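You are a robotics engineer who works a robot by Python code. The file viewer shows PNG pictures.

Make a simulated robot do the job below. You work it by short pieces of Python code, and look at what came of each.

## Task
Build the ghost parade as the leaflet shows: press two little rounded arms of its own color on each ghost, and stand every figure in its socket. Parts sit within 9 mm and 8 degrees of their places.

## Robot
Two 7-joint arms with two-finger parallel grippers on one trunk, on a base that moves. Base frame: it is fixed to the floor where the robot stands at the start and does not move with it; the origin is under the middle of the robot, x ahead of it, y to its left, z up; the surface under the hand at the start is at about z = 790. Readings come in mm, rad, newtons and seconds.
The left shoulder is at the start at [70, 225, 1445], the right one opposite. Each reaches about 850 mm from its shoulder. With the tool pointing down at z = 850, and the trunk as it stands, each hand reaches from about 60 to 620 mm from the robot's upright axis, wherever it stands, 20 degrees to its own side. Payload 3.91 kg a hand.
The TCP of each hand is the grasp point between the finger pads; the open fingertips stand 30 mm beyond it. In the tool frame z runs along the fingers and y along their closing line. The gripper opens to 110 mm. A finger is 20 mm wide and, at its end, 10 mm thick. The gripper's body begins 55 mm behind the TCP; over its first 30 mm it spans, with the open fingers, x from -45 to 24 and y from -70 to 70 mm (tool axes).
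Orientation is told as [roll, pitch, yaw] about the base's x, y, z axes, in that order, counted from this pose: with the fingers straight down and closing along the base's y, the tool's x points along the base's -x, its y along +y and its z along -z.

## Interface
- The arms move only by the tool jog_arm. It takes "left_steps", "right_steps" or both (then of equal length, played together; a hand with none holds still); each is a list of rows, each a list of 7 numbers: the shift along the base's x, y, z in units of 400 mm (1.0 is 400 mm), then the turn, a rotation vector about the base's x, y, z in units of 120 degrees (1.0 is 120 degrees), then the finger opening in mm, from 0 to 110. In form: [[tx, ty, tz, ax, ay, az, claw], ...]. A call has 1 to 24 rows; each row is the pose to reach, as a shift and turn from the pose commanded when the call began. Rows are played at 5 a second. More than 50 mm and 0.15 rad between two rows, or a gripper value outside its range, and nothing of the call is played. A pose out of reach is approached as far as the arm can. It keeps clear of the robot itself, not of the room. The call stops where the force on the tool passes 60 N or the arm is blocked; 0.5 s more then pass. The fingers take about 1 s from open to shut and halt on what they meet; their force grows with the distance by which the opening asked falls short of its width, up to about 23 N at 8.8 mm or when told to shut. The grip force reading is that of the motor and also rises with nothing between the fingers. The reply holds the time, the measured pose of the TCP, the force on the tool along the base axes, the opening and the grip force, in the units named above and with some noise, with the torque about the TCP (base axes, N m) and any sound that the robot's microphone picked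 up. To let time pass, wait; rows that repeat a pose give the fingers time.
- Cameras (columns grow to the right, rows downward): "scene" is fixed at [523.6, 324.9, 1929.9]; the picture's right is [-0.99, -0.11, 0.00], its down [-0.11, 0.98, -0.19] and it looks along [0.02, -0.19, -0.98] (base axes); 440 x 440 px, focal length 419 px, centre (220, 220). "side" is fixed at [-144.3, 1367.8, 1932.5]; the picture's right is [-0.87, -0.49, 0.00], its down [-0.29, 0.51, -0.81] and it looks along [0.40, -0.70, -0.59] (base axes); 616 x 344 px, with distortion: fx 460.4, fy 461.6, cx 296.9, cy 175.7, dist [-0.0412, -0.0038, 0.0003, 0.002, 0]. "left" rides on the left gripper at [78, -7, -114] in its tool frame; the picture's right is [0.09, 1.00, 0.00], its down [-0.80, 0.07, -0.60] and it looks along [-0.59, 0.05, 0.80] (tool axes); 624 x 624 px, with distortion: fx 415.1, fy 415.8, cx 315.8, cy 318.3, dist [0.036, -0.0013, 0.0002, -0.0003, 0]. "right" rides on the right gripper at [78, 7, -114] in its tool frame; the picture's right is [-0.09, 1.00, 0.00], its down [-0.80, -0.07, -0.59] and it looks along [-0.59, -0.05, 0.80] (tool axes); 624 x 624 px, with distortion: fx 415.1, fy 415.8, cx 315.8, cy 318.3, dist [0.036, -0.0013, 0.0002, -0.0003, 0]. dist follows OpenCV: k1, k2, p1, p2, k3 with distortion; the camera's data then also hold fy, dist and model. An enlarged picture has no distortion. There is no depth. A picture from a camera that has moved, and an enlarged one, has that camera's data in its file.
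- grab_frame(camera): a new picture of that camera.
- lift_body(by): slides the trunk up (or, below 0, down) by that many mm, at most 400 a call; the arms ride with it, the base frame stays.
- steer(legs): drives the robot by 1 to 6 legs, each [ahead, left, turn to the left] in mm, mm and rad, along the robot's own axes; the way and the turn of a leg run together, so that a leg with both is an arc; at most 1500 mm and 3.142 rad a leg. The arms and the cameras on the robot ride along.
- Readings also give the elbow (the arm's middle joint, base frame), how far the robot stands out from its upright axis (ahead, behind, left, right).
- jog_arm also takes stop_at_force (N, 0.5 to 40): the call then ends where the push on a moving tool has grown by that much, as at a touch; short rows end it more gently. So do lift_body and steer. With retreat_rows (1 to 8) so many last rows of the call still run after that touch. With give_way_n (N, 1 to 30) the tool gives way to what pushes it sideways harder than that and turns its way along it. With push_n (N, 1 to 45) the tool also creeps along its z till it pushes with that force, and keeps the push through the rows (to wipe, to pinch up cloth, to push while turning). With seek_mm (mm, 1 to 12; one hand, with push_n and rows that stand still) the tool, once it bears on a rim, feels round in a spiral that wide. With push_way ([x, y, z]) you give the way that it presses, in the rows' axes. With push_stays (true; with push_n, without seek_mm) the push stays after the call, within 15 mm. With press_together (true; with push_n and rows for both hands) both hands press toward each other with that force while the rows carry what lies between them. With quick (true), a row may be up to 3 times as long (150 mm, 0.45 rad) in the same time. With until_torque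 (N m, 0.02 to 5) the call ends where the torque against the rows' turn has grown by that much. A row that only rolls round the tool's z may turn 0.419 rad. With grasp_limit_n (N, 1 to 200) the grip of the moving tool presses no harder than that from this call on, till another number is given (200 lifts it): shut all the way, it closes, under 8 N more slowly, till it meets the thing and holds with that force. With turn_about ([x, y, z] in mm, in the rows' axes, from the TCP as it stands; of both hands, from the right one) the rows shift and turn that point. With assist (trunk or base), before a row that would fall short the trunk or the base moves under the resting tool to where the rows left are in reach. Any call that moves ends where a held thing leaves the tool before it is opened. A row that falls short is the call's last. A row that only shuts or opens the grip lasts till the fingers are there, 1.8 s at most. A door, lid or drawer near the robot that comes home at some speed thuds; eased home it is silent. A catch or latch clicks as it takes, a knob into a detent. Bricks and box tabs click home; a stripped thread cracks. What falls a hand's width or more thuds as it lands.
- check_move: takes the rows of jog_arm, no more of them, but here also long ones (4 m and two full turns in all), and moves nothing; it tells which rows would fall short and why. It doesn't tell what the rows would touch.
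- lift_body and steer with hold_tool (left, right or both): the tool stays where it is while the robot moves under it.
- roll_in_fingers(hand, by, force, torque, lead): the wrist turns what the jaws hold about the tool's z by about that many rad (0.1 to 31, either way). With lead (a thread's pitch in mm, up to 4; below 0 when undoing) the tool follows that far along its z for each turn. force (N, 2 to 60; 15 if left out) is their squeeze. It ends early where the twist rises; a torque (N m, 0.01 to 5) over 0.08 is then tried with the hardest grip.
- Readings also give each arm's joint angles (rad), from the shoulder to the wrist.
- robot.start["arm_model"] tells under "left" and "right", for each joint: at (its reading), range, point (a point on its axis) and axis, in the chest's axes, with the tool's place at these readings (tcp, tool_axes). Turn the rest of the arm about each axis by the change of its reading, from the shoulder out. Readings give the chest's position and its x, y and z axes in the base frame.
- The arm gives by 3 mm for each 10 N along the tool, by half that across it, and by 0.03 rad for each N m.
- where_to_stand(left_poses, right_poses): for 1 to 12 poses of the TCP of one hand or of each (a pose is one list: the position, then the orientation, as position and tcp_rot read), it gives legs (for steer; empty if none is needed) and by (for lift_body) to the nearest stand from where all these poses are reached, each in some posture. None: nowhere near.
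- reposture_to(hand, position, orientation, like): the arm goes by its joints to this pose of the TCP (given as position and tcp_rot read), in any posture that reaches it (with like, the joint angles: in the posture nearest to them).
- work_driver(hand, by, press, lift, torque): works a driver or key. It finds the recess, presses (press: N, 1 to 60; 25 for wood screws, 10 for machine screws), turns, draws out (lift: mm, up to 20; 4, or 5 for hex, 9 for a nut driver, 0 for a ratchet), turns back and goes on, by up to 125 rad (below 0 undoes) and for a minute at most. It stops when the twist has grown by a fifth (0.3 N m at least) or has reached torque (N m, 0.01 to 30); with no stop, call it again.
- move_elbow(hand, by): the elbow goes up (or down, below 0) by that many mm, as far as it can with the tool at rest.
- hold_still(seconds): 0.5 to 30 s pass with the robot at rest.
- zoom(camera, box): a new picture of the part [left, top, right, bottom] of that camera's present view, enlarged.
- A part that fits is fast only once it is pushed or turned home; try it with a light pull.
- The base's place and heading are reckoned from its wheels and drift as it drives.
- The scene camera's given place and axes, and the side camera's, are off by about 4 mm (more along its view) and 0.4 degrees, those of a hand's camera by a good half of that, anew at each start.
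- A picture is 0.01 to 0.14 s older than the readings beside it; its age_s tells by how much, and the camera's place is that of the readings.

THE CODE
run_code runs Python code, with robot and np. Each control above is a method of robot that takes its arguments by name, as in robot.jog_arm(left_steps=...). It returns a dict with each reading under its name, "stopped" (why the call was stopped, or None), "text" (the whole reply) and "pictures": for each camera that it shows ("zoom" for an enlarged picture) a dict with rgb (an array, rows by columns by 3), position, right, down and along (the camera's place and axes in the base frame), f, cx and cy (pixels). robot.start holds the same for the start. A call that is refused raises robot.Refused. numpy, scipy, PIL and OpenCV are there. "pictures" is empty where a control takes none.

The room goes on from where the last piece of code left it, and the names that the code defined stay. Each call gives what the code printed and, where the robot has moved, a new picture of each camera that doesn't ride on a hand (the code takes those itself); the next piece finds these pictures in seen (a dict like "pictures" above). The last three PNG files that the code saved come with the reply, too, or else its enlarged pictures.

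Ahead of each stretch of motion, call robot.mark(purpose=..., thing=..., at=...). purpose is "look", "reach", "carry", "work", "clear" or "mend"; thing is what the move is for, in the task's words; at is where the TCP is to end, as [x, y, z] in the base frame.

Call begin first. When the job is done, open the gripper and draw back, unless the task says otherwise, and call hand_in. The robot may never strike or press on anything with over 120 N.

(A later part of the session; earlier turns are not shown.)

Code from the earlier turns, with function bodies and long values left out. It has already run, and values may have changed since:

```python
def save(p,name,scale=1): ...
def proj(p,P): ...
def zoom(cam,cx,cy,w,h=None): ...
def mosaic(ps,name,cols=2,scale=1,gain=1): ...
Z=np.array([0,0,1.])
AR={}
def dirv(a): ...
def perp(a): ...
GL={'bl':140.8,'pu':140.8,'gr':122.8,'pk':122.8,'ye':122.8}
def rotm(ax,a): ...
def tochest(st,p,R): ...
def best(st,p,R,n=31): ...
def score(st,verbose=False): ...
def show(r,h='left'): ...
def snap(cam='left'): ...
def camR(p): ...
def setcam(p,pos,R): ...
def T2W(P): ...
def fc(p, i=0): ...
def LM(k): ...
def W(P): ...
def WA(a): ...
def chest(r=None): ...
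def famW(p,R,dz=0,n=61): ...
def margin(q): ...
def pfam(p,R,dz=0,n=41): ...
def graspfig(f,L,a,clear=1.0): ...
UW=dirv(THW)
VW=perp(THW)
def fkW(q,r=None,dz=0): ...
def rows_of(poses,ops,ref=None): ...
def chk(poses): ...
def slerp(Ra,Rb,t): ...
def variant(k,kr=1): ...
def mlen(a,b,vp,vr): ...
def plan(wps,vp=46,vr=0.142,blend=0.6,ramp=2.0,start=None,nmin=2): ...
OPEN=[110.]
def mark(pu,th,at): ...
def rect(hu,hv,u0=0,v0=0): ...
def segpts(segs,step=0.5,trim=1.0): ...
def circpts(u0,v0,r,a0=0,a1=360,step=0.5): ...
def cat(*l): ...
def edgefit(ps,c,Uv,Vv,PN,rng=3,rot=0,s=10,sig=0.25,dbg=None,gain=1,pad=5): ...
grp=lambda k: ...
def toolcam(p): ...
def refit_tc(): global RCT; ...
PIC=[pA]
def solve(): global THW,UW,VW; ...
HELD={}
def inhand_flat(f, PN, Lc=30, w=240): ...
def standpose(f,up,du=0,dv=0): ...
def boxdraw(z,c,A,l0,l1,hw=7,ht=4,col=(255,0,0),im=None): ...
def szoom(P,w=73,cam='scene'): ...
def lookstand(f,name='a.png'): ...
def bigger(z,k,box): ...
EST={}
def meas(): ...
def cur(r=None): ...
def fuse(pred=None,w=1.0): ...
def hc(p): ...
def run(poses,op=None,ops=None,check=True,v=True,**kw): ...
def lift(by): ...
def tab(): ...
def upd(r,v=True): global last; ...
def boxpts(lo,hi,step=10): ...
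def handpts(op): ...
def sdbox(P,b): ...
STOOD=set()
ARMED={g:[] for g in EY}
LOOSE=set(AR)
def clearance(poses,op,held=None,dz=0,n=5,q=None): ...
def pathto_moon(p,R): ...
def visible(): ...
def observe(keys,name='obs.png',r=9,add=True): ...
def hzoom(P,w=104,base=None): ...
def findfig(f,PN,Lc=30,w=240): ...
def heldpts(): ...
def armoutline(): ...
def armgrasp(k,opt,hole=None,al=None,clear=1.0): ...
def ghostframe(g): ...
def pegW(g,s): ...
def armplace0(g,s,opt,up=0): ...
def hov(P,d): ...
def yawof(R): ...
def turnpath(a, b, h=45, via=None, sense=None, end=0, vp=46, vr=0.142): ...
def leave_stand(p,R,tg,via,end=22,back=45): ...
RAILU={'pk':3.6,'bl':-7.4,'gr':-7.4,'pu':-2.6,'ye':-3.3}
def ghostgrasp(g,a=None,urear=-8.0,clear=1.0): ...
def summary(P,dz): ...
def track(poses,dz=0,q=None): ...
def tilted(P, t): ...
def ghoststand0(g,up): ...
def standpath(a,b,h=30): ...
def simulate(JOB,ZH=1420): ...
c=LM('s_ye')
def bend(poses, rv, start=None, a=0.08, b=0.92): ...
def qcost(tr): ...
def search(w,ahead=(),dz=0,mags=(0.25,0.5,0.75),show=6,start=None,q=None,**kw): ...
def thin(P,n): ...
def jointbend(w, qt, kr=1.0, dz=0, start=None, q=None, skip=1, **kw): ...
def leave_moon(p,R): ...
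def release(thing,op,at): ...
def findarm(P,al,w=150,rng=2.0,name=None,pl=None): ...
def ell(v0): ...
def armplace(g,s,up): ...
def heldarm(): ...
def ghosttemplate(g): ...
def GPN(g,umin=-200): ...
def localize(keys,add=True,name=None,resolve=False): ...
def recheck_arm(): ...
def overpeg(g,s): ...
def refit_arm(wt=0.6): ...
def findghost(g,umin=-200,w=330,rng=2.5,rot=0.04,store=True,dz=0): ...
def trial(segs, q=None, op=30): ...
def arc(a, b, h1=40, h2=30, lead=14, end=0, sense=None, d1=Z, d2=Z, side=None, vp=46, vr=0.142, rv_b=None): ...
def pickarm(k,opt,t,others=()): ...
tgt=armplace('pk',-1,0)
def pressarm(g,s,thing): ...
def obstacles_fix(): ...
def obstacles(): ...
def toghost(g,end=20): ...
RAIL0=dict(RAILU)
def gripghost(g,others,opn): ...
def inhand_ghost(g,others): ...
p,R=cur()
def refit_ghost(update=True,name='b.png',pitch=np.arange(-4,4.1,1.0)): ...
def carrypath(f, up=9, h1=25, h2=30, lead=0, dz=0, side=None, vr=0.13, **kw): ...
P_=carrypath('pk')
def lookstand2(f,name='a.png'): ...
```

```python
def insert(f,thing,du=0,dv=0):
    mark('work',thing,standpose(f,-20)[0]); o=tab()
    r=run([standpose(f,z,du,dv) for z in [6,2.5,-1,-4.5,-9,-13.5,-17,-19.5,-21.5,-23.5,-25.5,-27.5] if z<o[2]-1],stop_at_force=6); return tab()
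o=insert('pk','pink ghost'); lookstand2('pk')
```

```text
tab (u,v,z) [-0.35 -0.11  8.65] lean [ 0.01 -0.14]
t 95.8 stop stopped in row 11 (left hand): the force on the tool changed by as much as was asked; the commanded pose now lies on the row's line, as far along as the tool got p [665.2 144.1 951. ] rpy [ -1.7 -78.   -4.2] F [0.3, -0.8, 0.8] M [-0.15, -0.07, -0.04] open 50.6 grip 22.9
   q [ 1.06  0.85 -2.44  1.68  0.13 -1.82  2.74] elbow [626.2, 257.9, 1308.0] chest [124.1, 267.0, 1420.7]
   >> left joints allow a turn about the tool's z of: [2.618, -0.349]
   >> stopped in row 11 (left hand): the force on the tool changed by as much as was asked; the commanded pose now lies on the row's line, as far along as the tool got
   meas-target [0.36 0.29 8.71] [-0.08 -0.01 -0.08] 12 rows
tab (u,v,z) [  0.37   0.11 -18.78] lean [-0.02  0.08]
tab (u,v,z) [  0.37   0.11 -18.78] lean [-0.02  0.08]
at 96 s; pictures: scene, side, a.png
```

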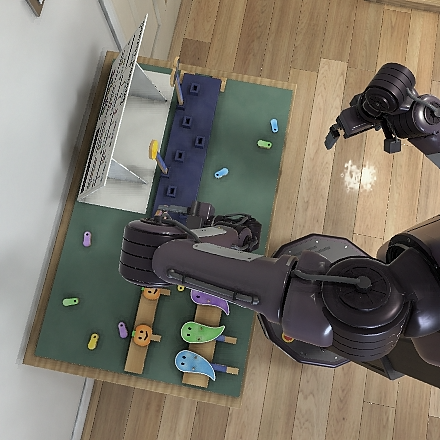

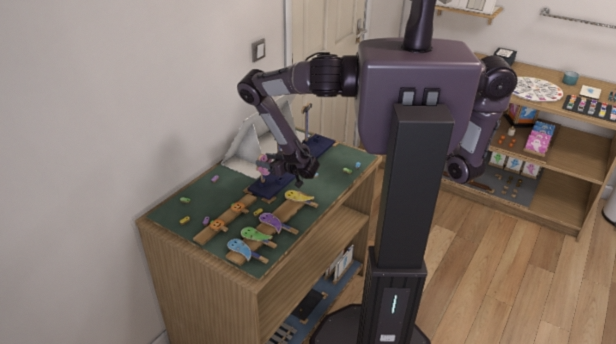

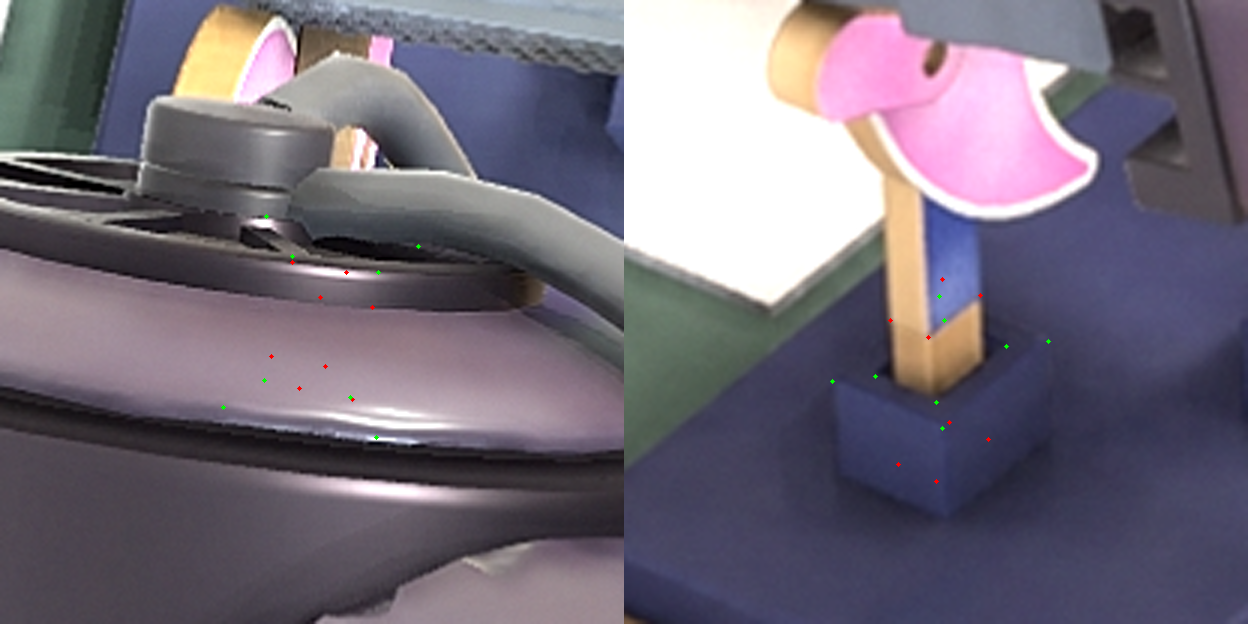

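```python
STOOD.add('pk'); Hs=dict(HELD); HELD.clear()
def fromstand(tg,end=22,h1=45,h2=40,**kw):
    p,R=cur(); return arc((p,R),tg,lead=28,h1=h1,h2=h2,end=end,d1=-R[:,2],**kw)
def chain(segs,q=None,rows=24,n=3):
    allp=[]; tot=sum(len(s[0]) for s in segs)
    for P,dz,op in segs:
        q=clearance(P,op,dz=dz,q=q,n=n); allp+=[hov(x,-dz) for x in thin(P,max(2,int(rows*len(P)/tot)))]
    chk(allp[:24])
def ghostarc(a,g,end=20):
    gg=ghostgrasp(g); return arc(a,gg,h1=16,h2=14,lead=14,end=end,d2=-gg[1][:,2])
def seq(g,first,second,show=True):
    (k1,o1,s1,se1),(k2,o2,s2,se2)=first,second
    a=armgrasp(k1,o1); b=armplace0(g,s1,o1); c=armgrasp(k2,o2); d=armplace0(g,s2,o2); print('==',first,second)
    return [(fromstand(a)+[a],0,34),(arc(a,b,h1=70,h2=60,end=12,sense=se1),0,16),(arc(b,c,h1=60,h2=60,end=22)+[c],0,28),(arc(c,d,h1=70,h2=60,end=12,sense=se2),0,16),(ghostarc(d,g),0,58)]
sq=seq('bl',('bl1','B',1,-1),('bl2','A',-1,None)); chain(sq[:2]); chain(sq)
sq=seq('bl',('bl2','A',-1,None),('bl1','B',1,-1)); chain(sq[:2]); chain(sq)
sq=seq('bl',('bl1','A',-1,None),('bl2','A',1,None)); chain(sq[:2]); chain(sq)
```

```text
== ('bl1', 'B', 1, -1) ('bl2', 'A', -1, None)
clear: [('fing', 'table', 1.0, 14), ('fing', 'bl1', 8.5, 14), ('fing', 'pk_arms', 12.2, 0)] | my ik err 0.0 q [ 0.1   0.    0.09  1.24  0.03 -1.34  1.54] rows 15
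clear: [('fing', 'bl1', 5.0, 0), ('fing', 'bl_pegs', 5.1, 21), ('fing', 'bl_stem', 13.0, 21)] | my ik err 11.0 q [-0.88  0.13  0.97  1.6  -1.1  -0.69 -0.81] rows 22
every row is in reach
clear: [('fing', 'table', 1.0, 14), ('fing', 'bl1', 8.5, 14), ('fing', 'pk_arms', 12.2, 0)] | my ik err 0.0 q [ 0.1   0.    0.09  1.24  0.03 -1.34  1.54] rows 15
clear: [('fing', 'bl1', 5.0, 0), ('fing', 'bl_pegs', 5.1, 21), ('fing', 'bl_stem', 13.0, 21)] | my ik err 11.0 q [-0.88  0.13  0.97  1.6  -1.1  -0.69 -0.81] rows 22
clear: [('fing', 'table', 1.0, 19), ('fing', 'bl2', 5.5, 19), ('fing', 'bl_pegs', 9.4, 0)] | my ik err 0.0 q [ 0.57 -0.05 -0.49  0.64 -0.52 -1.13  0.67] rows 20
clear: [('fing', 'bl2', 5.0, 0), ('fing', 'bl_pegs', 5.1, 17), ('fing', 'bl_stem', 13.0, 17)] | my ik err 0.0 q [-0.87  0.12  0.92  1.66 -1.09 -0.74  0.13] rows 18
clear: [('fing', 'bl', 11.4, 11), ('fing', 'bl_top', 12.1, 11), ('fing', 'gr', 12.9, 11)] | my ik err 0.0 q [-0.88  0.58  0.71  1.35 -1.26 -0.47  1.59] rows 12
left hand would fall short: row 18 (row 18: the arm would meet the robot's body; short by 45.0 mm and 0.0 rad; another posture of the arm reaches the last pose; with assist the robot looks for a place from which the rows are in reach)
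== ('bl2', 'A', -1, None) ('bl1', 'B', 1, -1)
clear: [('fing', 'table', 1.0, 16), ('fing', 'bl2', 8.5, 16), ('fing', 'pk_arms', 12.2, 0)] | my ik err 0.0 q [ 0.79 -0.04 -0.9   0.42 -0.87 -0.79  1.18] rows 17
clear: [('fing', 'bl2', 5.0, 0), ('fing', 'bl_pegs', 5.1, 17), ('fing', 'bl_stem', 13.0, 17)] | my ik err 0.0 q [-0.47  1.61 -1.23  1.76  0.13 -0.15  1.43] rows 18
every row is in reach
clear: [('fing', 'table', 1.0, 16), ('fing', 'bl2', 8.5, 16), ('fing', 'pk_arms', 12.2, 0)] | my ik err 0.0 q [ 0.79 -0.04 -0.9   0.42 -0.87 -0.79  1.18] rows 17
clear: [('fing', 'bl2', 5.0, 0), ('fing', 'bl_pegs', 5.1, 17), ('fing', 'bl_stem', 13.0, 17)] | my ik err 0.0 q [-0.47  1.61 -1.23  1.76  0.13 -0.15  1.43] rows 18
clear: [('fing', 'table', 1.0, 16), ('fing', 'bl1', 5.5, 16), ('fing', 'bl_pegs', 9.4, 0)] | my ik err 0.2 q [ 0.24  0.32 -0.2   1.1  -0.92 -1.12  2.66] rows 17
clear: [('fing', 'bl1', 5.0, 0), ('fing', 'bl_pegs', 5.1, 21), ('fing', 'bl_stem', 13.0, 21)] | my ik err 0.0 q [-0.92  0.16  0.94  1.6  -1.08 -0.66 -0.78] rows 22
clear: [('fing', 'bl', 11.4, 17), ('fing', 'bl_top', 12.1, 17), ('fing', 'gr', 12.9, 17)] | my ik err 0.0 q [-0.89  0.59  0.7   1.35 -1.25 -0.45  1.59] rows 18
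every row is in reach
== ('bl1', 'A', -1, None) ('bl2', 'A', 1, None)
clear: [('fing', 'table', 1.0, 22), ('fing', 'bl1', 8.5, 22), ('fing', 'pk_arms', 12.2, 0)] | my ik err 1384.5 q [ 2.97 -0.4  -2.57  2.51  1.47 -1.35  3.  ] rows 23
clear: [('fing', 'bl1', 5.0, 0), ('fing', 'bl_pegs', 5.1, 14), ('fing', 'bl_stem', 13.0, 14)] | my ik err 1389.0 q [ 2.97 -0.4  -2.57  2.51  1.25 -1.43  3.  ] rows 15
left hand would fall short: row 5, 6, 7, 8, 9, 10, 11, 12, 13, 14, 15, 16, 17, 18, 19, 20, 21, 22, 23 (row 5: joint 3, 7 at its end (1 is at the shoulder); short by 8.0 mm and 0.122 rad; another posture of the arm reaches the last pose; with assist the robot looks for a place from which the rows are in reach)
clear: [('fing', 'table', 1.0, 22), ('fing', 'bl1', 8.5, 22), ('fing', 'pk_arms', 12.2, 0)] | my ik err 1384.5 q [ 2.97 -0.4  -2.57  2.51  1.47 -1.35  3.  ] rows 23
clear: [('fing', 'bl1', 5.0, 0), ('fing', 'bl_pegs', 5.1, 14), ('fing', 'bl_stem', 13.0, 14)] | my ik err 1389.0 q [ 2.97 -0.4  -2.57  2.51  1.25 -1.43  3.  ] rows 15
clear: [('fing', 'table', 1.0, 18), ('fing', 'bl2', 5.5, 18), ('fing', 'bl_pegs', 9.4, 0)] | my ik err 1462.3 q [ 1.08 -0.15 -2.27  0.44 -0.85  0.27  2.18] rows 19
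clear: [('fing', 'bl2', 5.0, 0), ('fing', 'bl_pegs', 5.1, 20), ('fing', 'bl_stem', 13.0, 20)] | my ik err 96.5 q [ 1.87  2.57 -2.57  1.66 -0.75 -0.32  2.78] rows 21
clear: [('fing', 'bl', 11.4, 11), ('fing', 'bl_top', 12.1, 11), ('fing', 'gr', 12.9, 11)] | my ik err 11.2 q [ 2.17  2.46 -2.53  1.38 -1.17 -0.33  1.68] rows 12
left hand would fall short: row 3, 4, 5, 6, 7, 8, 9, 10, 11, 12, 13 (row 3: joint 3, 7 at its end (1 is at the shoulder); short by 30.0 mm and 0.401 rad; another posture of the arm reaches the last pose; with assist the robot looks for a place from which the rows are in reach)
at 96 s; pictures: scene, side
```

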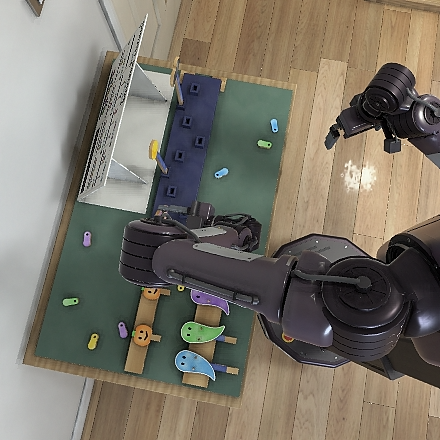

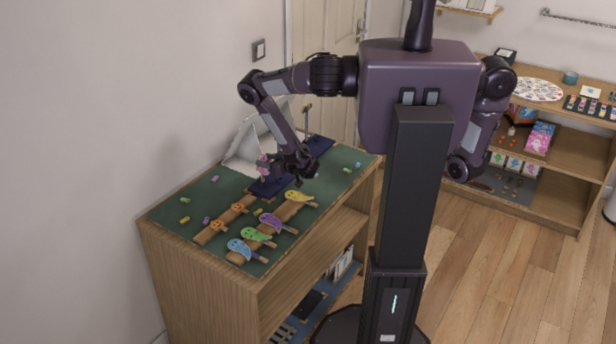

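```python
p,R=cur(); release('pink ghost',68,p-28*R[:,2])
a=armgrasp('bl2','A'); mark('reach','blue arm',a[0]); P_=fromstand(a)
r=run(P_,ops=[68]*3+[30]*(len(P_)-3)); fuse()
save(PIC[0],'a.png',1.3); print(visible())
z=szoom(LM('s_pk')+70*Z,130,'side'); save(z,'b.png',2)
```

```text
released 68.6 [-1.1, 0.1, -0.4] 96.7
t 101.0 stop None p [ 414.9 -175.   853.7] rpy [  0.2   0.1 -77.8] F [0.4, -0.6, 0.2] M [-0.01, 0.03, 0.01] open 30.6 grip 0.0
   q [ 0.73  0.02 -0.8   0.61 -0.94 -0.93  1.22] elbow [440.5, 119.8, 1206.6] chest [123.9, 266.4, 1421.5]
   >> left joints allow a turn about the tool's z of: [5.411, -2.793]
   meas-target [ 0.55 -0.65 -1.62] [ 0.14 -0.18 -0.01] 16 rows
[('gr2', [397.0, 139.0]), ('bl2', [318.0, 245.0])]
at 101 s; pictures: scene, side, a.png, b.png
```

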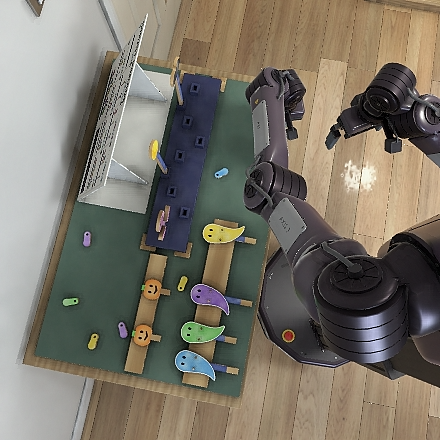

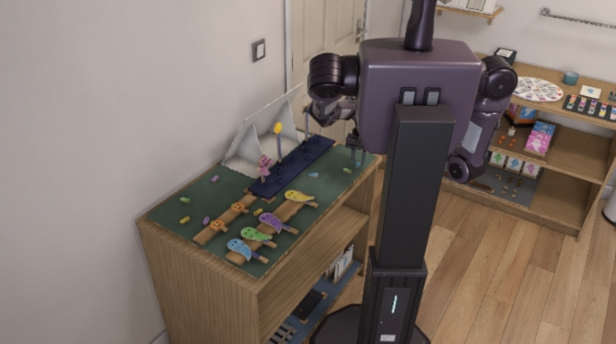

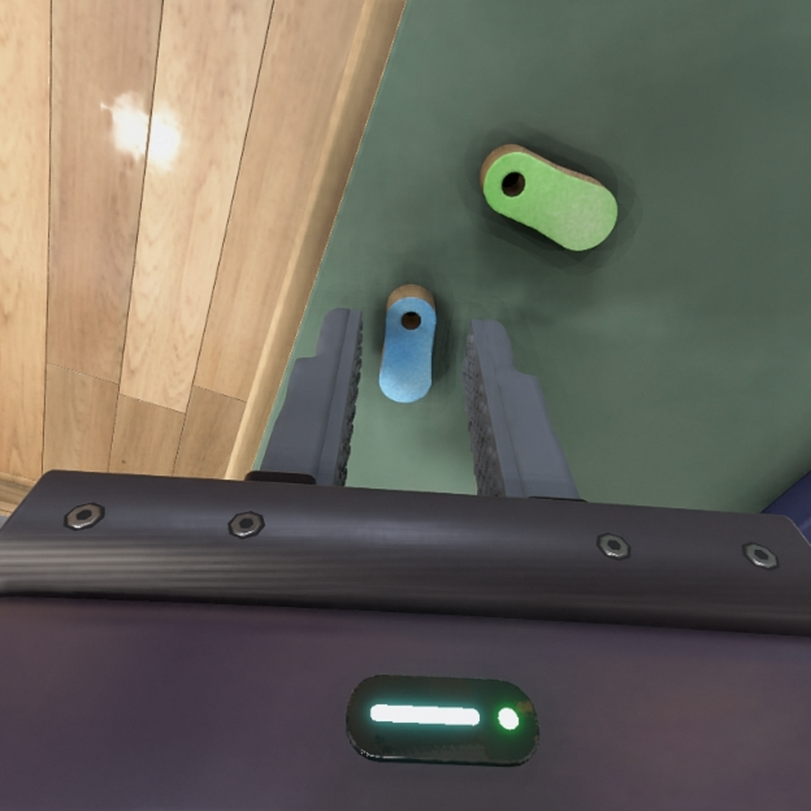

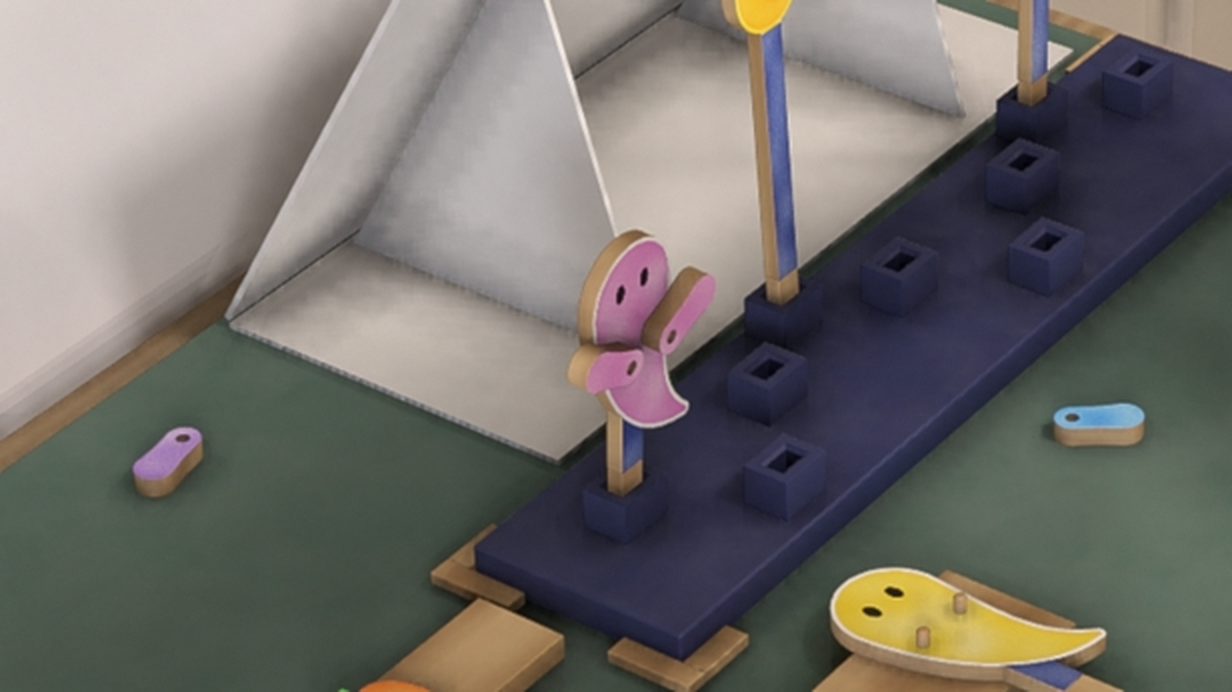

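```python
def pickarm(k,opt,t,others=(),clear=1.6):
    Q,al,d,_=findarm(LM(k),WA(AR[k][1])); G_=tilted(armgrasp(k,opt,Q,al,clear),t); print('from',cur()[0]-G_[0])
    P_=plan([G_],vp=11,ramp=1.5); r=run(P_+[G_,G_],ops=[OPEN[0]]*(len(P_)+1)+[0])
    if others: localize(list(others),add=False)
    Q2,al2,d2,zr=findarm(Q,al,rng=2.6); pt,Rt=cur(); h=dirv(al2)
    HELD.clear(); HELD.update(f=k,e=Rt.T@(Q2-pt),A=Rt.T@np.c_[h,np.cross(Z,h),Z],ref=zr,t=t,opt=opt); LOOSE.discard(k)
    print('hole top in tool',HELD['e'],'dir',HELD['A'][:,0]); mosaic([d,d2],'b.png')
    assert 14.5<r['left_opening']<17.5
localize(['gr2','bl2'],resolve=True)
pickarm('bl2','A',0,['gr2'])
tgt=armplace('bl',-1,0); c=armgrasp('bl1','B'); d=armplace0('bl',1,'B')
for side in(None,[40,0,0],[80,0,0]):
    P_=arc(cur(),tgt,h1=60,h2=50,end=12,side=side); print(side)
    chain([(P_,0,16),(arc(tgt,c,h1=60,h2=60,end=22)+[c],0,28)])
```

```text
gr2 off [-0.4  -0.87  0.  ] area 32.5
bl2 off [-0.43 -0.92  0.  ] area 34.4
rms 0.38 mount [-1.22 -2.2  -1.6 ] [-0.21  0.1   0.07] +- [0.24 0.33 0.38] T [ -4.85 -13.39] -1.077 z [811.61 821.67 821.68 839.17] +- 0.42
view noise 0.39 0.065 last [ 0.19  0.3  -0.05]
localize [ 0.29  0.46 -0.08] [ 0. -0.  0.] rms 0.05
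arm off [ 0.08 -0.03] turn -0.03 score 0.462
from [ 0.86  0.16 19.82]
t 103.1 stop None p [ 414.7 -176.3  834.6] rpy [ -0.3   0.1 -77.6] F [0.8, 0.2, 0.3] M [0.0, 0.05, 0.01] open 15.4 grip 22.7
   q [ 0.74 -0.02 -0.81  0.49 -0.85 -0.87  1.13] elbow [434.0, 113.1, 1211.5] chest [123.7, 266.1, 1421.5]
   >> left joints allow a turn about the tool's z of: [5.411, -2.618]
   meas-target [-0.24 -0.49  1.31] [-0.03  0.3   0.06] 6 rows
gr2 off [-0.53  0.84  0.  ] area 31.5
localize [ 0.43 -0.76  0.27] [-0.   -0.   -0.01] rms 0.15
arm off [ 0.04 -0.47] turn -0.3 score 0.392
hole top in tool [ 2.52 -0.15 22.39] dir [-1.   -0.01 -0.  ]
Traceback (most recent call last):
  File "code77", line 11, in <module>
    pickarm('bl2','A',0,['gr2'])
    ~~~~~~~^^^^^^^^^^^^^^^^^^^^^
  File "code77", line 8, in pickarm
    print('hole top in tool',HELD['e'],'dir',HELD['A'][:,0]); mosaic([d,d2],'b.png')
                                                              ~~~~~~^^^^^^^^^^^^^^^^
  File "code4", line 8, in mosaic
    a=np.vstack([np.hstack(ims[i:i+cols]) for i in range(0,len(ims),cols)])
                 ~~~~~~~~~^^^^^^^^^^^^^^^
ValueError: all the input array dimensions except for the concatenation axis must match exactly, but along dimension 0, the array at index 0 has size 647 and the array at index 1 has size 666
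at 103 s; pictures: scene, side, 497_zoom.png, 501_zoom.png, 502_zoom.png
```

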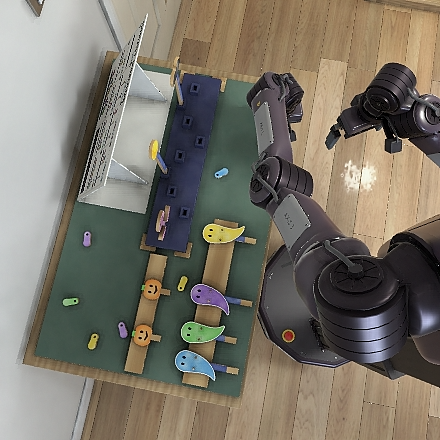

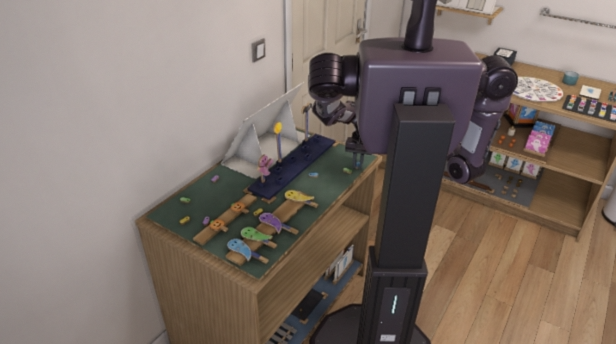

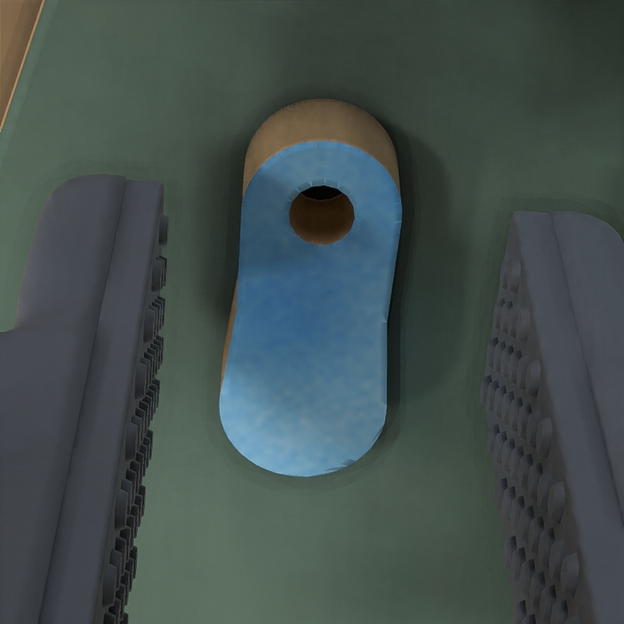

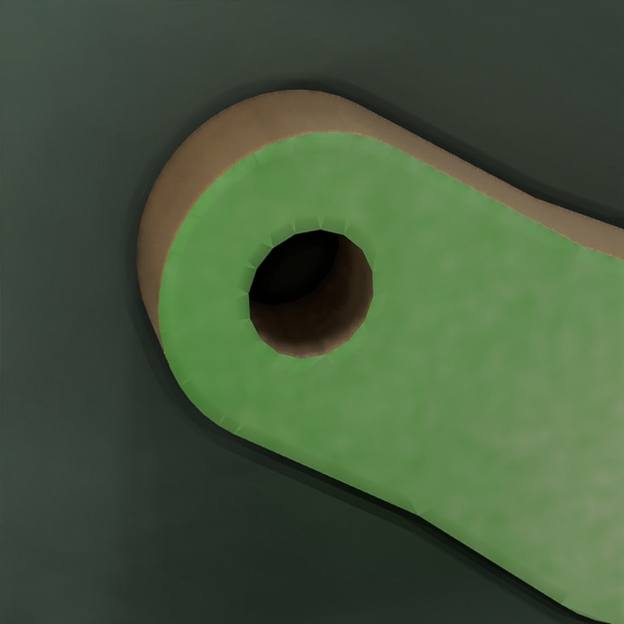

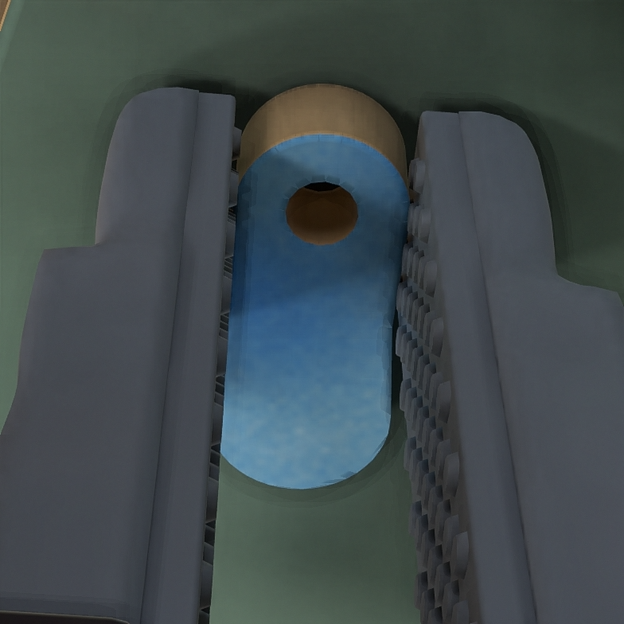

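```python
def mosaic(ps,name,cols=2,scale=1,gain=1):
    ims=[np.asarray(p['rgb'] if isinstance(p,dict) else p) for p in ps]; H=max(i.shape[0] for i in ims); Wd=max(i.shape[1] for i in ims)
    ims=[np.pad(i,((0,H-i.shape[0]),(0,Wd-i.shape[1]),(0,0))) for i in ims]
    while len(ims)%cols: ims.append(np.zeros_like(ims[0]))
    a=np.vstack([np.hstack(ims[i:i+cols]) for i in range(0,len(ims),cols)])
    save({'rgb':np.clip(a.astype(float)*gain,0,255)},name,scale)
tgt=armplace('bl',-1,0); c=armgrasp('bl1','B'); d=armplace0('bl',1,'B')
for side in(None,[40,0,0],[-40,0,0]):
    P_=arc(cur(),tgt,h1=60,h2=50,end=12,side=side); print(side)
    chain([(P_,0,16),(arc(tgt,c,h1=60,h2=60,end=22)+[c],0,28)],n=5)
```

```text
None
clear: [('fing', 'bl_pegs', 6.5, 17), ('fing', 'bl', 14.3, 17), ('fing', 'bl_stem', 14.4, 17), ('fing', 'bl_tail', 14.4, 17), ('fing', 'bl_top', 15.7, 17)] | my ik err 0.0 q [-0.76  1.62 -0.94  1.76  0.14 -0.15  1.45] rows 18
clear: [('fing', 'table', 1.0, 16), ('fing', 'bl1', 5.5, 16), ('fing', 'bl_pegs', 10.6, 0), ('fing', 'bl', 16.3, 0), ('fing', 'bl_top', 16.4, 0)] | my ik err 0.0 q [ 0.24  0.32 -0.2   1.1  -0.92 -1.12  2.66] rows 17
every row is in reach
[40, 0, 0]
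clear: [('fing', 'bl_pegs', 6.5, 17), ('fing', 'bl', 14.3, 17), ('fing', 'bl_stem', 14.4, 17), ('fing', 'bl_tail', 14.4, 17), ('fing', 'bl_top', 15.7, 17)] | my ik err 0.0 q [-0.79  1.62 -0.92  1.76  0.14 -0.15  1.45] rows 18
clear: [('fing', 'table', 1.0, 16), ('fing', 'bl1', 5.5, 16), ('fing', 'bl_pegs', 10.6, 0), ('fing', 'bl', 16.3, 0), ('fing', 'bl_top', 16.4, 0)] | my ik err 0.0 q [ 0.24  0.32 -0.2   1.1  -0.92 -1.12  2.66] rows 17
every row is in reach
[-40, 0, 0]
clear: [('fing', 'bl_pegs', 6.5, 17), ('fing', 'bl', 14.3, 17), ('fing', 'bl_stem', 14.4, 17), ('fing', 'bl_tail', 14.4, 17), ('fing', 'bl_top', 15.7, 17)] | my ik err 0.0 q [-0.74  1.61 -0.97  1.76  0.14 -0.15  1.44] rows 18
clear: [('fing', 'table', 1.0, 16), ('fing', 'bl1', 5.5, 16), ('fing', 'bl_pegs', 10.6, 0), ('fing', 'bl', 16.3, 0), ('fing', 'bl_top', 16.4, 0)] | my ik err 0.0 q [ 0.24  0.32 -0.2   1.1  -0.92 -1.12  2.66] rows 17
every row is in reach
at 103 s; pictures: scene, side
```

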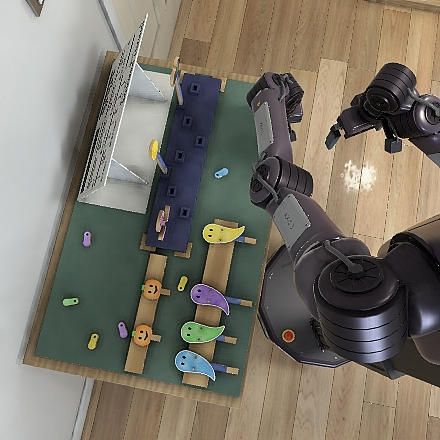

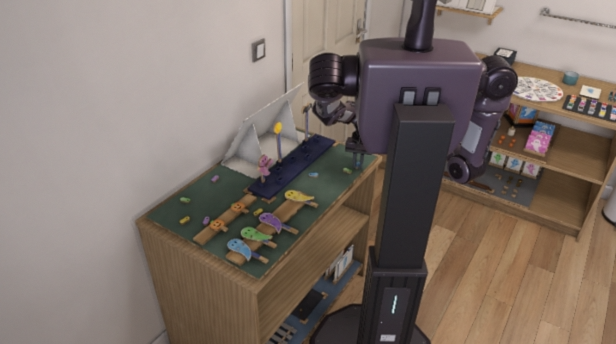

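```python
def searcharc(mk,ahead=(),dz=0,q=None,mags=(0.2,0.4,0.6),show=5):
    dirs=[np.array(v,float)/np.linalg.norm(v) for v in [(1,0,0),(-1,0,0),(0,1,0),(0,-1,0),(0,0,1),(0,0,-1),(1,1,0),(1,-1,0),(-1,1,0),(-1,-1,0)]]; res=[]
    for rv in [np.zeros(3)]+[d*m for m in mags for d in dirs]:
        P=mk(rv); tr=track(P,dz,q); qe=tr[-1][0]
        for seg,dz2 in ahead: tr=tr+track(seg,dz2,tr[-1][0])
        res.append((qcost(tr)+1.0*np.linalg.norm(rv),rv,qe,tr[-1][0],P))
    z0=res[0]; res.sort(key=lambda t:t[0])
    for c_,rv,qe,ql,P in [z0]+res[:show]: print(round(c_,2),rv,qe,ql,len(P))
    return [r_[4] for r_ in res[:show]]
nxt=arc(tgt,c,h1=60,h2=60,end=22)+[c]
cands=searcharc(lambda rv:arc(cur(),tgt,h1=60,h2=50,end=12,rv_b=rv),ahead=[(nxt,0)])
for P_ in cands[:3]: chain([(P_,0,16),(nxt,0,28)],n=3)
pfam(*hov(tgt,12),0,41)
```

```text
2.8 [0. 0. 0.] [-0.76  1.62 -0.94  1.76  0.14 -0.15  1.45] [ 0.24  0.32 -0.2   1.1  -0.92 -1.12  2.66] 18
2.38 [-0.42  0.42  0.  ] [-0.96  0.22  0.82  1.67 -1.03 -0.64  0.24] [ 0.24  0.31 -0.19  1.1  -0.91 -1.13  2.64] 18
2.53 [-0.28  0.28  0.  ] [-0.96  0.22  0.82  1.67 -1.04 -0.65  0.23] [ 0.24  0.31 -0.19  1.1  -0.91 -1.13  2.64] 18
2.8 [0. 0. 0.] [-0.76  1.62 -0.94  1.76  0.14 -0.15  1.45] [ 0.24  0.32 -0.2   1.1  -0.92 -1.12  2.66] 18
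2.95 [-0.2  0.   0. ] [-0.82  1.62 -0.89  1.76  0.14 -0.15  1.45] [ 0.24  0.32 -0.2   1.1  -0.92 -1.12  2.65] 18
2.98 [-0.14 -0.14  0.  ] [-0.6   1.61 -1.1   1.76  0.13 -0.15  1.44] [ 0.24  0.32 -0.21  1.1  -0.92 -1.12  2.66] 18
clear: [('fing', 'bl_pegs', 6.5, 17), ('fing', 'bl', 14.3, 17), ('fing', 'bl_stem', 14.4, 17)] | my ik err 0.0 q [-0.96  0.22  0.82  1.67 -1.03 -0.64  0.24] rows 18
clear: [('fing', 'table', 1.0, 16), ('fing', 'bl1', 5.5, 16), ('fing', 'bl_pegs', 10.6, 0)] | my ik err 0.0 q [ 0.24  0.31 -0.19  1.1  -0.91 -1.13  2.64] rows 17
every row is in reach
clear: [('fing', 'bl_pegs', 6.5, 17), ('fing', 'bl', 14.3, 17), ('fing', 'bl_stem', 14.4, 17)] | my ik err 0.0 q [-0.96  0.22  0.82  1.67 -1.04 -0.65  0.23] rows 18
clear: [('fing', 'table', 1.0, 16), ('fing', 'bl1', 5.5, 16), ('fing', 'bl_pegs', 10.6, 0)] | my ik err 0.0 q [ 0.24  0.31 -0.19  1.1  -0.91 -1.13  2.64] rows 17
every row is in reach
clear: [('fing', 'bl_pegs', 6.5, 17), ('fing', 'bl', 14.3, 17), ('fing', 'bl_stem', 14.4, 17)] | my ik err 0.0 q [-0.76  1.62 -0.94  1.76  0.14 -0.15  1.45] rows 18
clear: [('fing', 'table', 1.0, 16), ('fing', 'bl1', 5.5, 16), ('fing', 'bl_pegs', 10.6, 0)] | my ik err 0.0 q [ 0.24  0.32 -0.2   1.1  -0.92 -1.12  2.66] rows 17
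every row is in reach
   [ 0.3  -0.16  1.79  1.66  1.09 -1.28 -3.  ] [ 364.  222. 1135.] 0.0
   [ 0.25 -0.2   1.74  1.67  1.   -1.32 -2.85] [ 346.  230. 1132.] 0.15
   [ 0.2  -0.24  1.7   1.69  0.88 -1.36 -2.7 ] [ 331.  236. 1131.] 0.16
   [ 0.17 -0.27  1.68  1.71  0.75 -1.38 -2.55] [ 319.  241. 1131.] 0.13
   [ 0.14 -0.3   1.68  1.73  0.61 -1.39 -2.4 ] [ 308.  246. 1131.] 0.11
   [ 0.11 -0.32  1.68  1.74  0.46 -1.4  -2.25] [ 299.  250. 1132.] 0.09
   [ 0.09 -0.33  1.68  1.75  0.3  -1.41 -2.1 ] [ 292.  254. 1133.] 0.07
   [ 0.07 -0.34  1.69  1.76  0.14 -1.41 -1.95] [ 286.  258. 1133.] 0.06
   [ 0.04 -0.35  1.7   1.76 -0.02 -1.41 -1.8 ] [ 282.  263. 1133.] 0.05
   [ 0.02 -0.35  1.71  1.76 -0.19 -1.41 -1.65] [ 279.  269. 1133.] 0.06
   [-0.   -0.34  1.72  1.75 -0.35 -1.41 -1.5 ] [ 277.  277. 1133.] 0.06
   [-0.03 -0.33  1.72  1.74 -0.5  -1.4  -1.35] [ 277.  285. 1132.] 0.07
   [-0.06 -0.31  1.72  1.72 -0.65 -1.39 -1.2 ] [ 276.  296. 1131.] 0.09
   [-0.1  -0.29  1.7   1.71 -0.79 -1.37 -1.05] [ 276.  308. 1131.] 0.11
   [-0.15 -0.27  1.68  1.69 -0.92 -1.35 -0.9 ] [ 276.  322. 1131.] 0.13
   [-0.2  -0.25  1.63  1.67 -1.03 -1.31 -0.75] [ 276.  340. 1133.] 0.15
   [-0.27 -0.22  1.57  1.65 -1.12 -1.26 -0.6 ] [ 275.  361. 1136.] 0.18
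   [-0.36 -0.18  1.48  1.64 -1.18 -1.2  -0.45] [ 273.  386. 1142.] 0.22
   [-0.47 -0.14  1.36  1.63 -1.21 -1.1  -0.3 ] [ 272.  418. 1153.] 0.25
   [-0.6  -0.07  1.22  1.63 -1.21 -0.99 -0.15] [ 275.  455. 1170.] 0.26
   [-0.74  0.02  1.06  1.64 -1.16 -0.86  0.  ] [ 284.  494. 1194.] 0.3
   [-0.88  0.14  0.91  1.66 -1.09 -0.72  0.15] [ 303.  531. 1225.] 0.27
   [-1.01  0.28  0.76  1.67 -0.99 -0.59  0.3 ] [ 331.  562. 1260.] 0.14
   [-1.13  0.44  0.63  1.69 -0.87 -0.47  0.45] [ 368.  582. 1296.] 0.02
   [ 0.92  0.42  2.47  1.67  1.03 -0.64  2.4 ] [ 563.  189. 1245.] 0.09
   [ 0.8   0.26  2.34  1.65  1.12 -0.78  2.55] [ 523.  179. 1211.] 0.23
   [ 0.67  0.13  2.2   1.64  1.18 -0.92  2.7 ] [ 481.  180. 1183.] 0.28
   [ 0.56  0.03  2.07  1.63  1.21 -1.04  2.85] [ 443.  188. 1162.] 0.15
   [ 0.45 -0.05  1.95  1.63  1.2  -1.15  3.  ] [ 410.  201. 1148.] 0.0
at 103 s; pictures: scene, side
```

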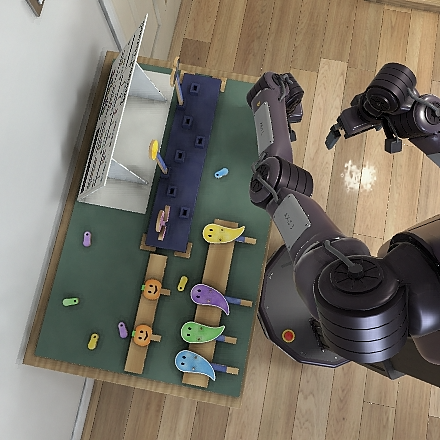

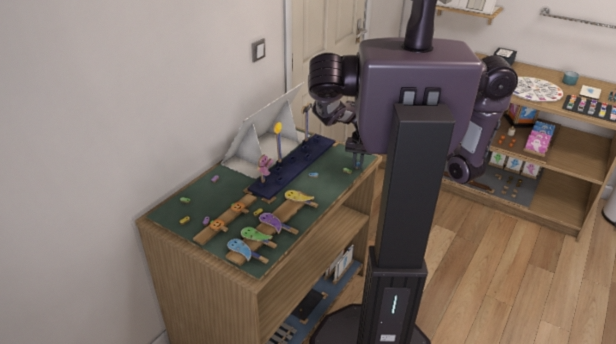

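```python
mark('carry','blue arm',tgt[0])
r=run(arc(cur(),tgt,h1=60,h2=50,end=12.5))
save(PIC[0],'a.png',1.3); print(visible())
```

```text
t 107.3 stop None p [575.5 461.6 868.9] rpy [ -0.1  -0.3 -70.6] F [-0.1, -0.2, -0.4] M [0.0, 0.0, 0.0] open 15.4 grip 22.8
   q [-0.88  1.64 -0.85  1.78  0.18 -0.16  1.45] elbow [625.0, 436.4, 1413.6] chest [125.3, 269.2, 1421.1]
   >> left joints allow a turn about the tool's z of: [4.363, -1.571]
   meas-target [1.64 1.61 1.53] [-0.28 -0.18 -0.3 ] 18 rows
[('eblL', [401.0, 233.0]), ('eblR', [379.0, 262.0]), ('egrL', [315.0, 347.0]), ('egrR', [300.0, 367.0])]
at 107 s; pictures: scene, side, a.png
```

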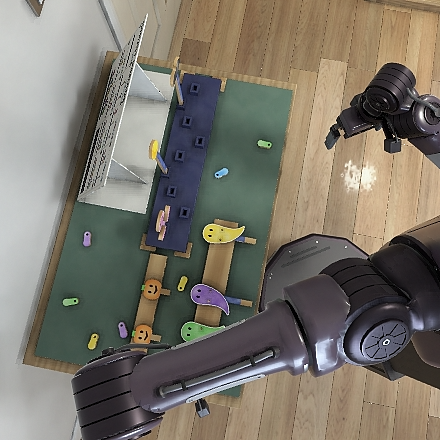

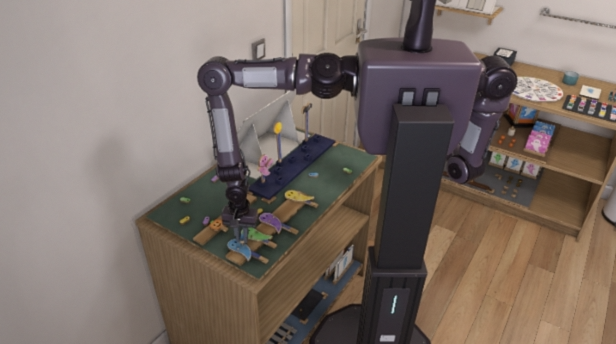

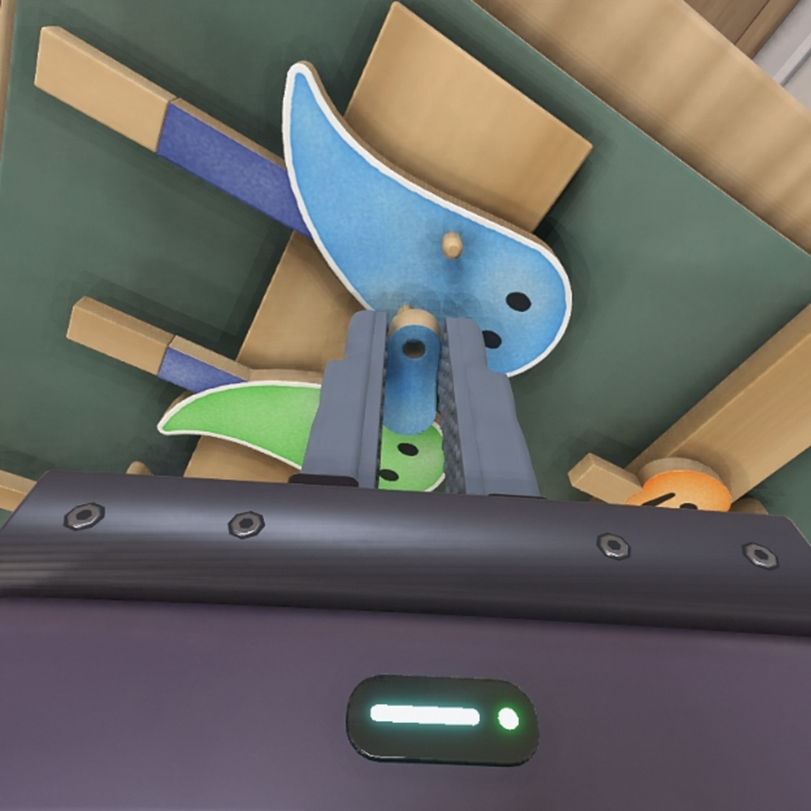

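```python
def heightfromghost(g,wt=0.7):
    c,hd=ghostframe(g); z=hc(hzoom(c-20*dirv(hd),330)); Q,x,s_=edgefit([z],c,dirv(hd),perp(hd),GPN(g),rng=3,rot=0.04,s=8,sig=0.2,pad=0); hd2=hd+x[2]
    mid=Q-30*dirv(hd2); rd=mid-z['position']; rd/=abs(rd[2]); dzs=np.array([-1.6,-0.8,0,0.8,1.6]); sc=[]
    for dz in dzs: sc.append(edgefit([z],Q+dz*rd,dirv(hd2),perp(hd2),GPN(g),rng=0.3,rot=0.004,s=8,sig=0.2,pad=0)[2])
    i=int(np.clip(np.argmax(sc),1,3)); k=np.polyfit(dzs[i-1:i+2],sc[i-1:i+2],2); dz=float(np.clip(-k[1]/2/k[0],-2,2)) if k[0]<0 else 0.
    print('height from outline',round(dz,2),np.round(sc,3)); EST['p'][2]+=wt*dz
localize(['eblL','egrL'],add=True); heightfromghost('bl')
d=findghost('bl'); zr=refit_arm(); save({'rgb':d},'b.png')
ok=pressarm('bl',-1,'blue arm'); print('snap',ok)
save(hzoom(pegW('bl',-1)[0],260),'a.png',1.3)
```

```text
eblL off [-0.93 -0.15  0.  ] area 42.2
egrL off [-0.86  0.46  0.  ] area 42.3
localize [0.51 0.42 0.99] [-0.01 -0.01 -0.01] rms 0.42
height from outline 0.15 [0.34 0.39 0.42 0.41 0.36]
ghost bl off [ 0.02 -0.11] turn 0.05 score 0.419
in hand: depth 0.13 shift [-0.05 -0.04  0.08] score 0.324 e [ 2.62 -0.19 22.31]
hole bottom from peg foot [ 1.64  1.66 14.73] angle err -0.18 tilt [-0.13  0.21]
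t 109.9 stop stopped in row 11 (left hand): the force on the tool changed by as much as was asked; the commanded pose now lies on the row's line, as far along as the tool got p [573.5 459.5 854.8] rpy [ -0.2  -0.1 -70.1] F [0.6, 0.3, 0.2] M [0.0, 0.01, 0.02] open 15.4 grip 22.8
   q [-0.86  1.57 -0.83  1.73  0.12 -0.16  1.43] elbow [620.3, 452.1, 1401.7] chest [125.2, 269.5, 1421.1]
   >> left joints allow a turn about the tool's z of: [4.363, -1.571]
   >> heard: snap
   >> stopped in row 11 (left hand): the force on the tool changed by as much as was asked; the commanded pose now lies on the row's line, as far along as the tool got
   meas-target [-0.48  0.8   6.16] [-0.11  0.01  0.28] 12 rows
hole bottom from peg foot [-0.5   0.73  0.15] angle err 0.28 tilt [0.01 0.11]
snap True
at 110 s; pictures: scene, side, b.png, a.png
```

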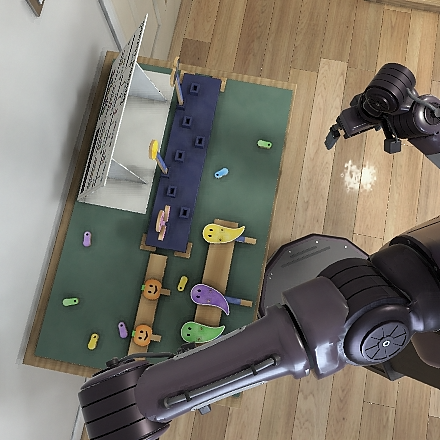

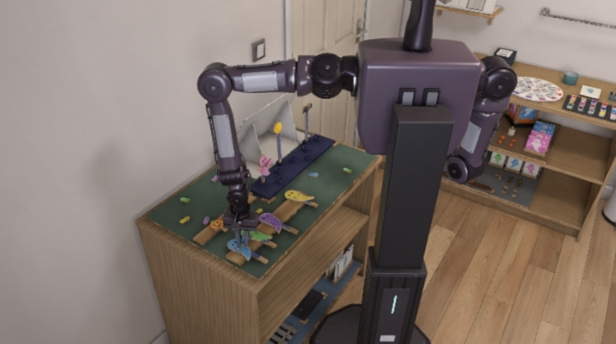

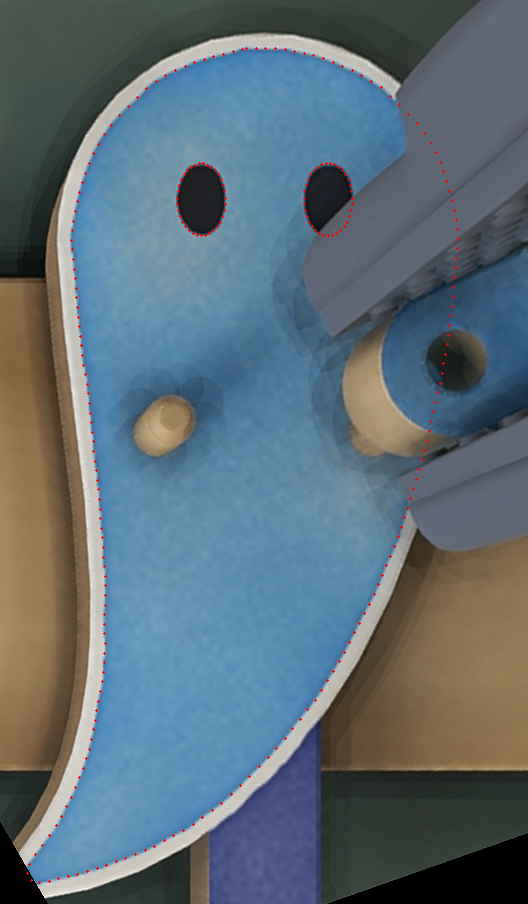

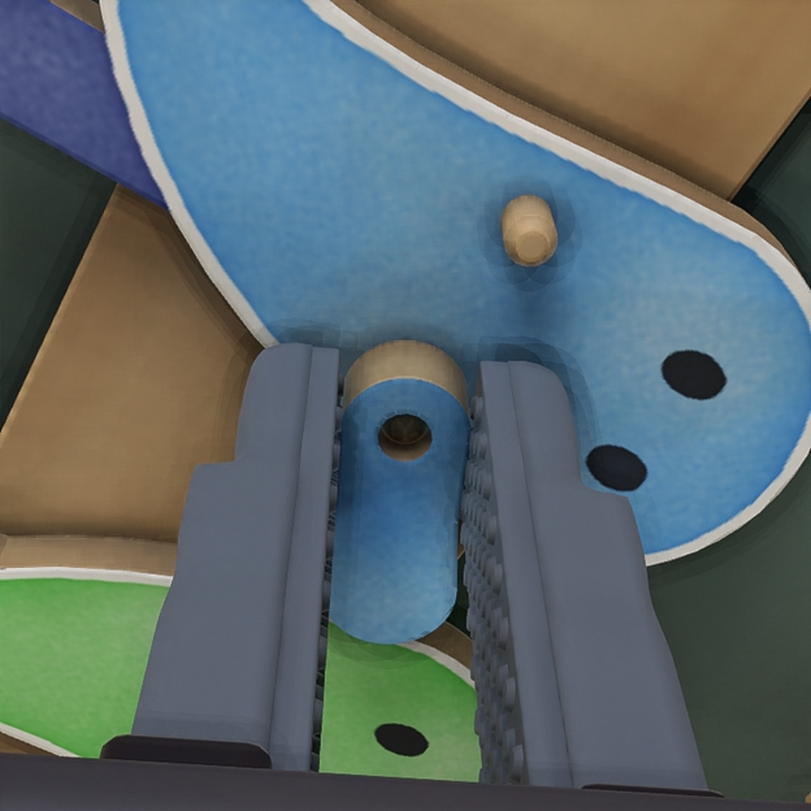

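```python
ARMED['bl'].append(-1); findghost('bl'); HELD.clear()
c=armgrasp('bl1','B'); d=armplace0('bl',1,'B')
P_=arc(cur(),c,h1=50,h2=50,end=22)
chain([(P_+[c],0,28),(arc(c,d,h1=60,h2=50,end=12,sense=-1),0,16),(ghostarc(d,'bl'),0,60)],n=4)
p,R=cur(); release('blue arm',28,p+[0,0,14])
mark('reach','blue arm',c[0]); r=run(arc(cur(),c,h1=50,h2=50,end=22)); fuse()
save(PIC[0],'a.png',1.3); print(visible())
```

```text
ghost bl off [-0.09  0.37] turn -0.58 score 0.423
clear: [('fing', 'table', 1.0, 16), ('fing', 'bl1', 5.5, 16), ('fing', 'bl_arm-1', 8.2, 0), ('fing', 'bl_pegs', 10.4, 0)] | my ik err 0.0 q [ 0.25  0.32 -0.21  1.09 -0.92 -1.12  2.65] rows 17
clear: [('fing', 'bl1', 5.0, 0), ('fing', 'bl_pegs', 5.1, 21), ('fing', 'bl_arm-1', 5.9, 21), ('fing', 'bl', 13.0, 21)] | my ik err 0.0 q [-0.93  0.16  0.92  1.61 -1.07 -0.65 -0.77] rows 22
clear: [('fing', 'bl_arm-1', 5.6, 17), ('fing', 'bl', 11.7, 17), ('fing', 'gr', 12.3, 17), ('fing', 'bl_top', 12.8, 17)] | my ik err 0.0 q [-0.89  0.59  0.7   1.36 -1.25 -0.46  1.59] rows 18
every row is in reach
released 28.4 [-0.6, -0.4, 1.4] 111.4
t 115.1 stop None p [562.1 -28.2 856. ] rpy [ 0.2  0.2 32.1] F [-0.3, -1.4, -0.5] M [0.03, -0.03, 0.02] open 28.4 grip 0.1
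   q [ 0.28  0.38 -0.27  1.15 -1.11 -1.09  2.89] elbow [491.3, 270.1, 1155.6] chest [123.2, 267.3, 1421.8]
   >> left joints allow a turn about the tool's z of: [6.283, -2.269]
   meas-target [-0.1  -1.58  0.17] [0.08 0.31 0.02] 16 rows
[('bl1', [320.0, 256.0]), ('s_p2', [40.0, 280.0])]
at 115 s; pictures: scene, side, a.png
```

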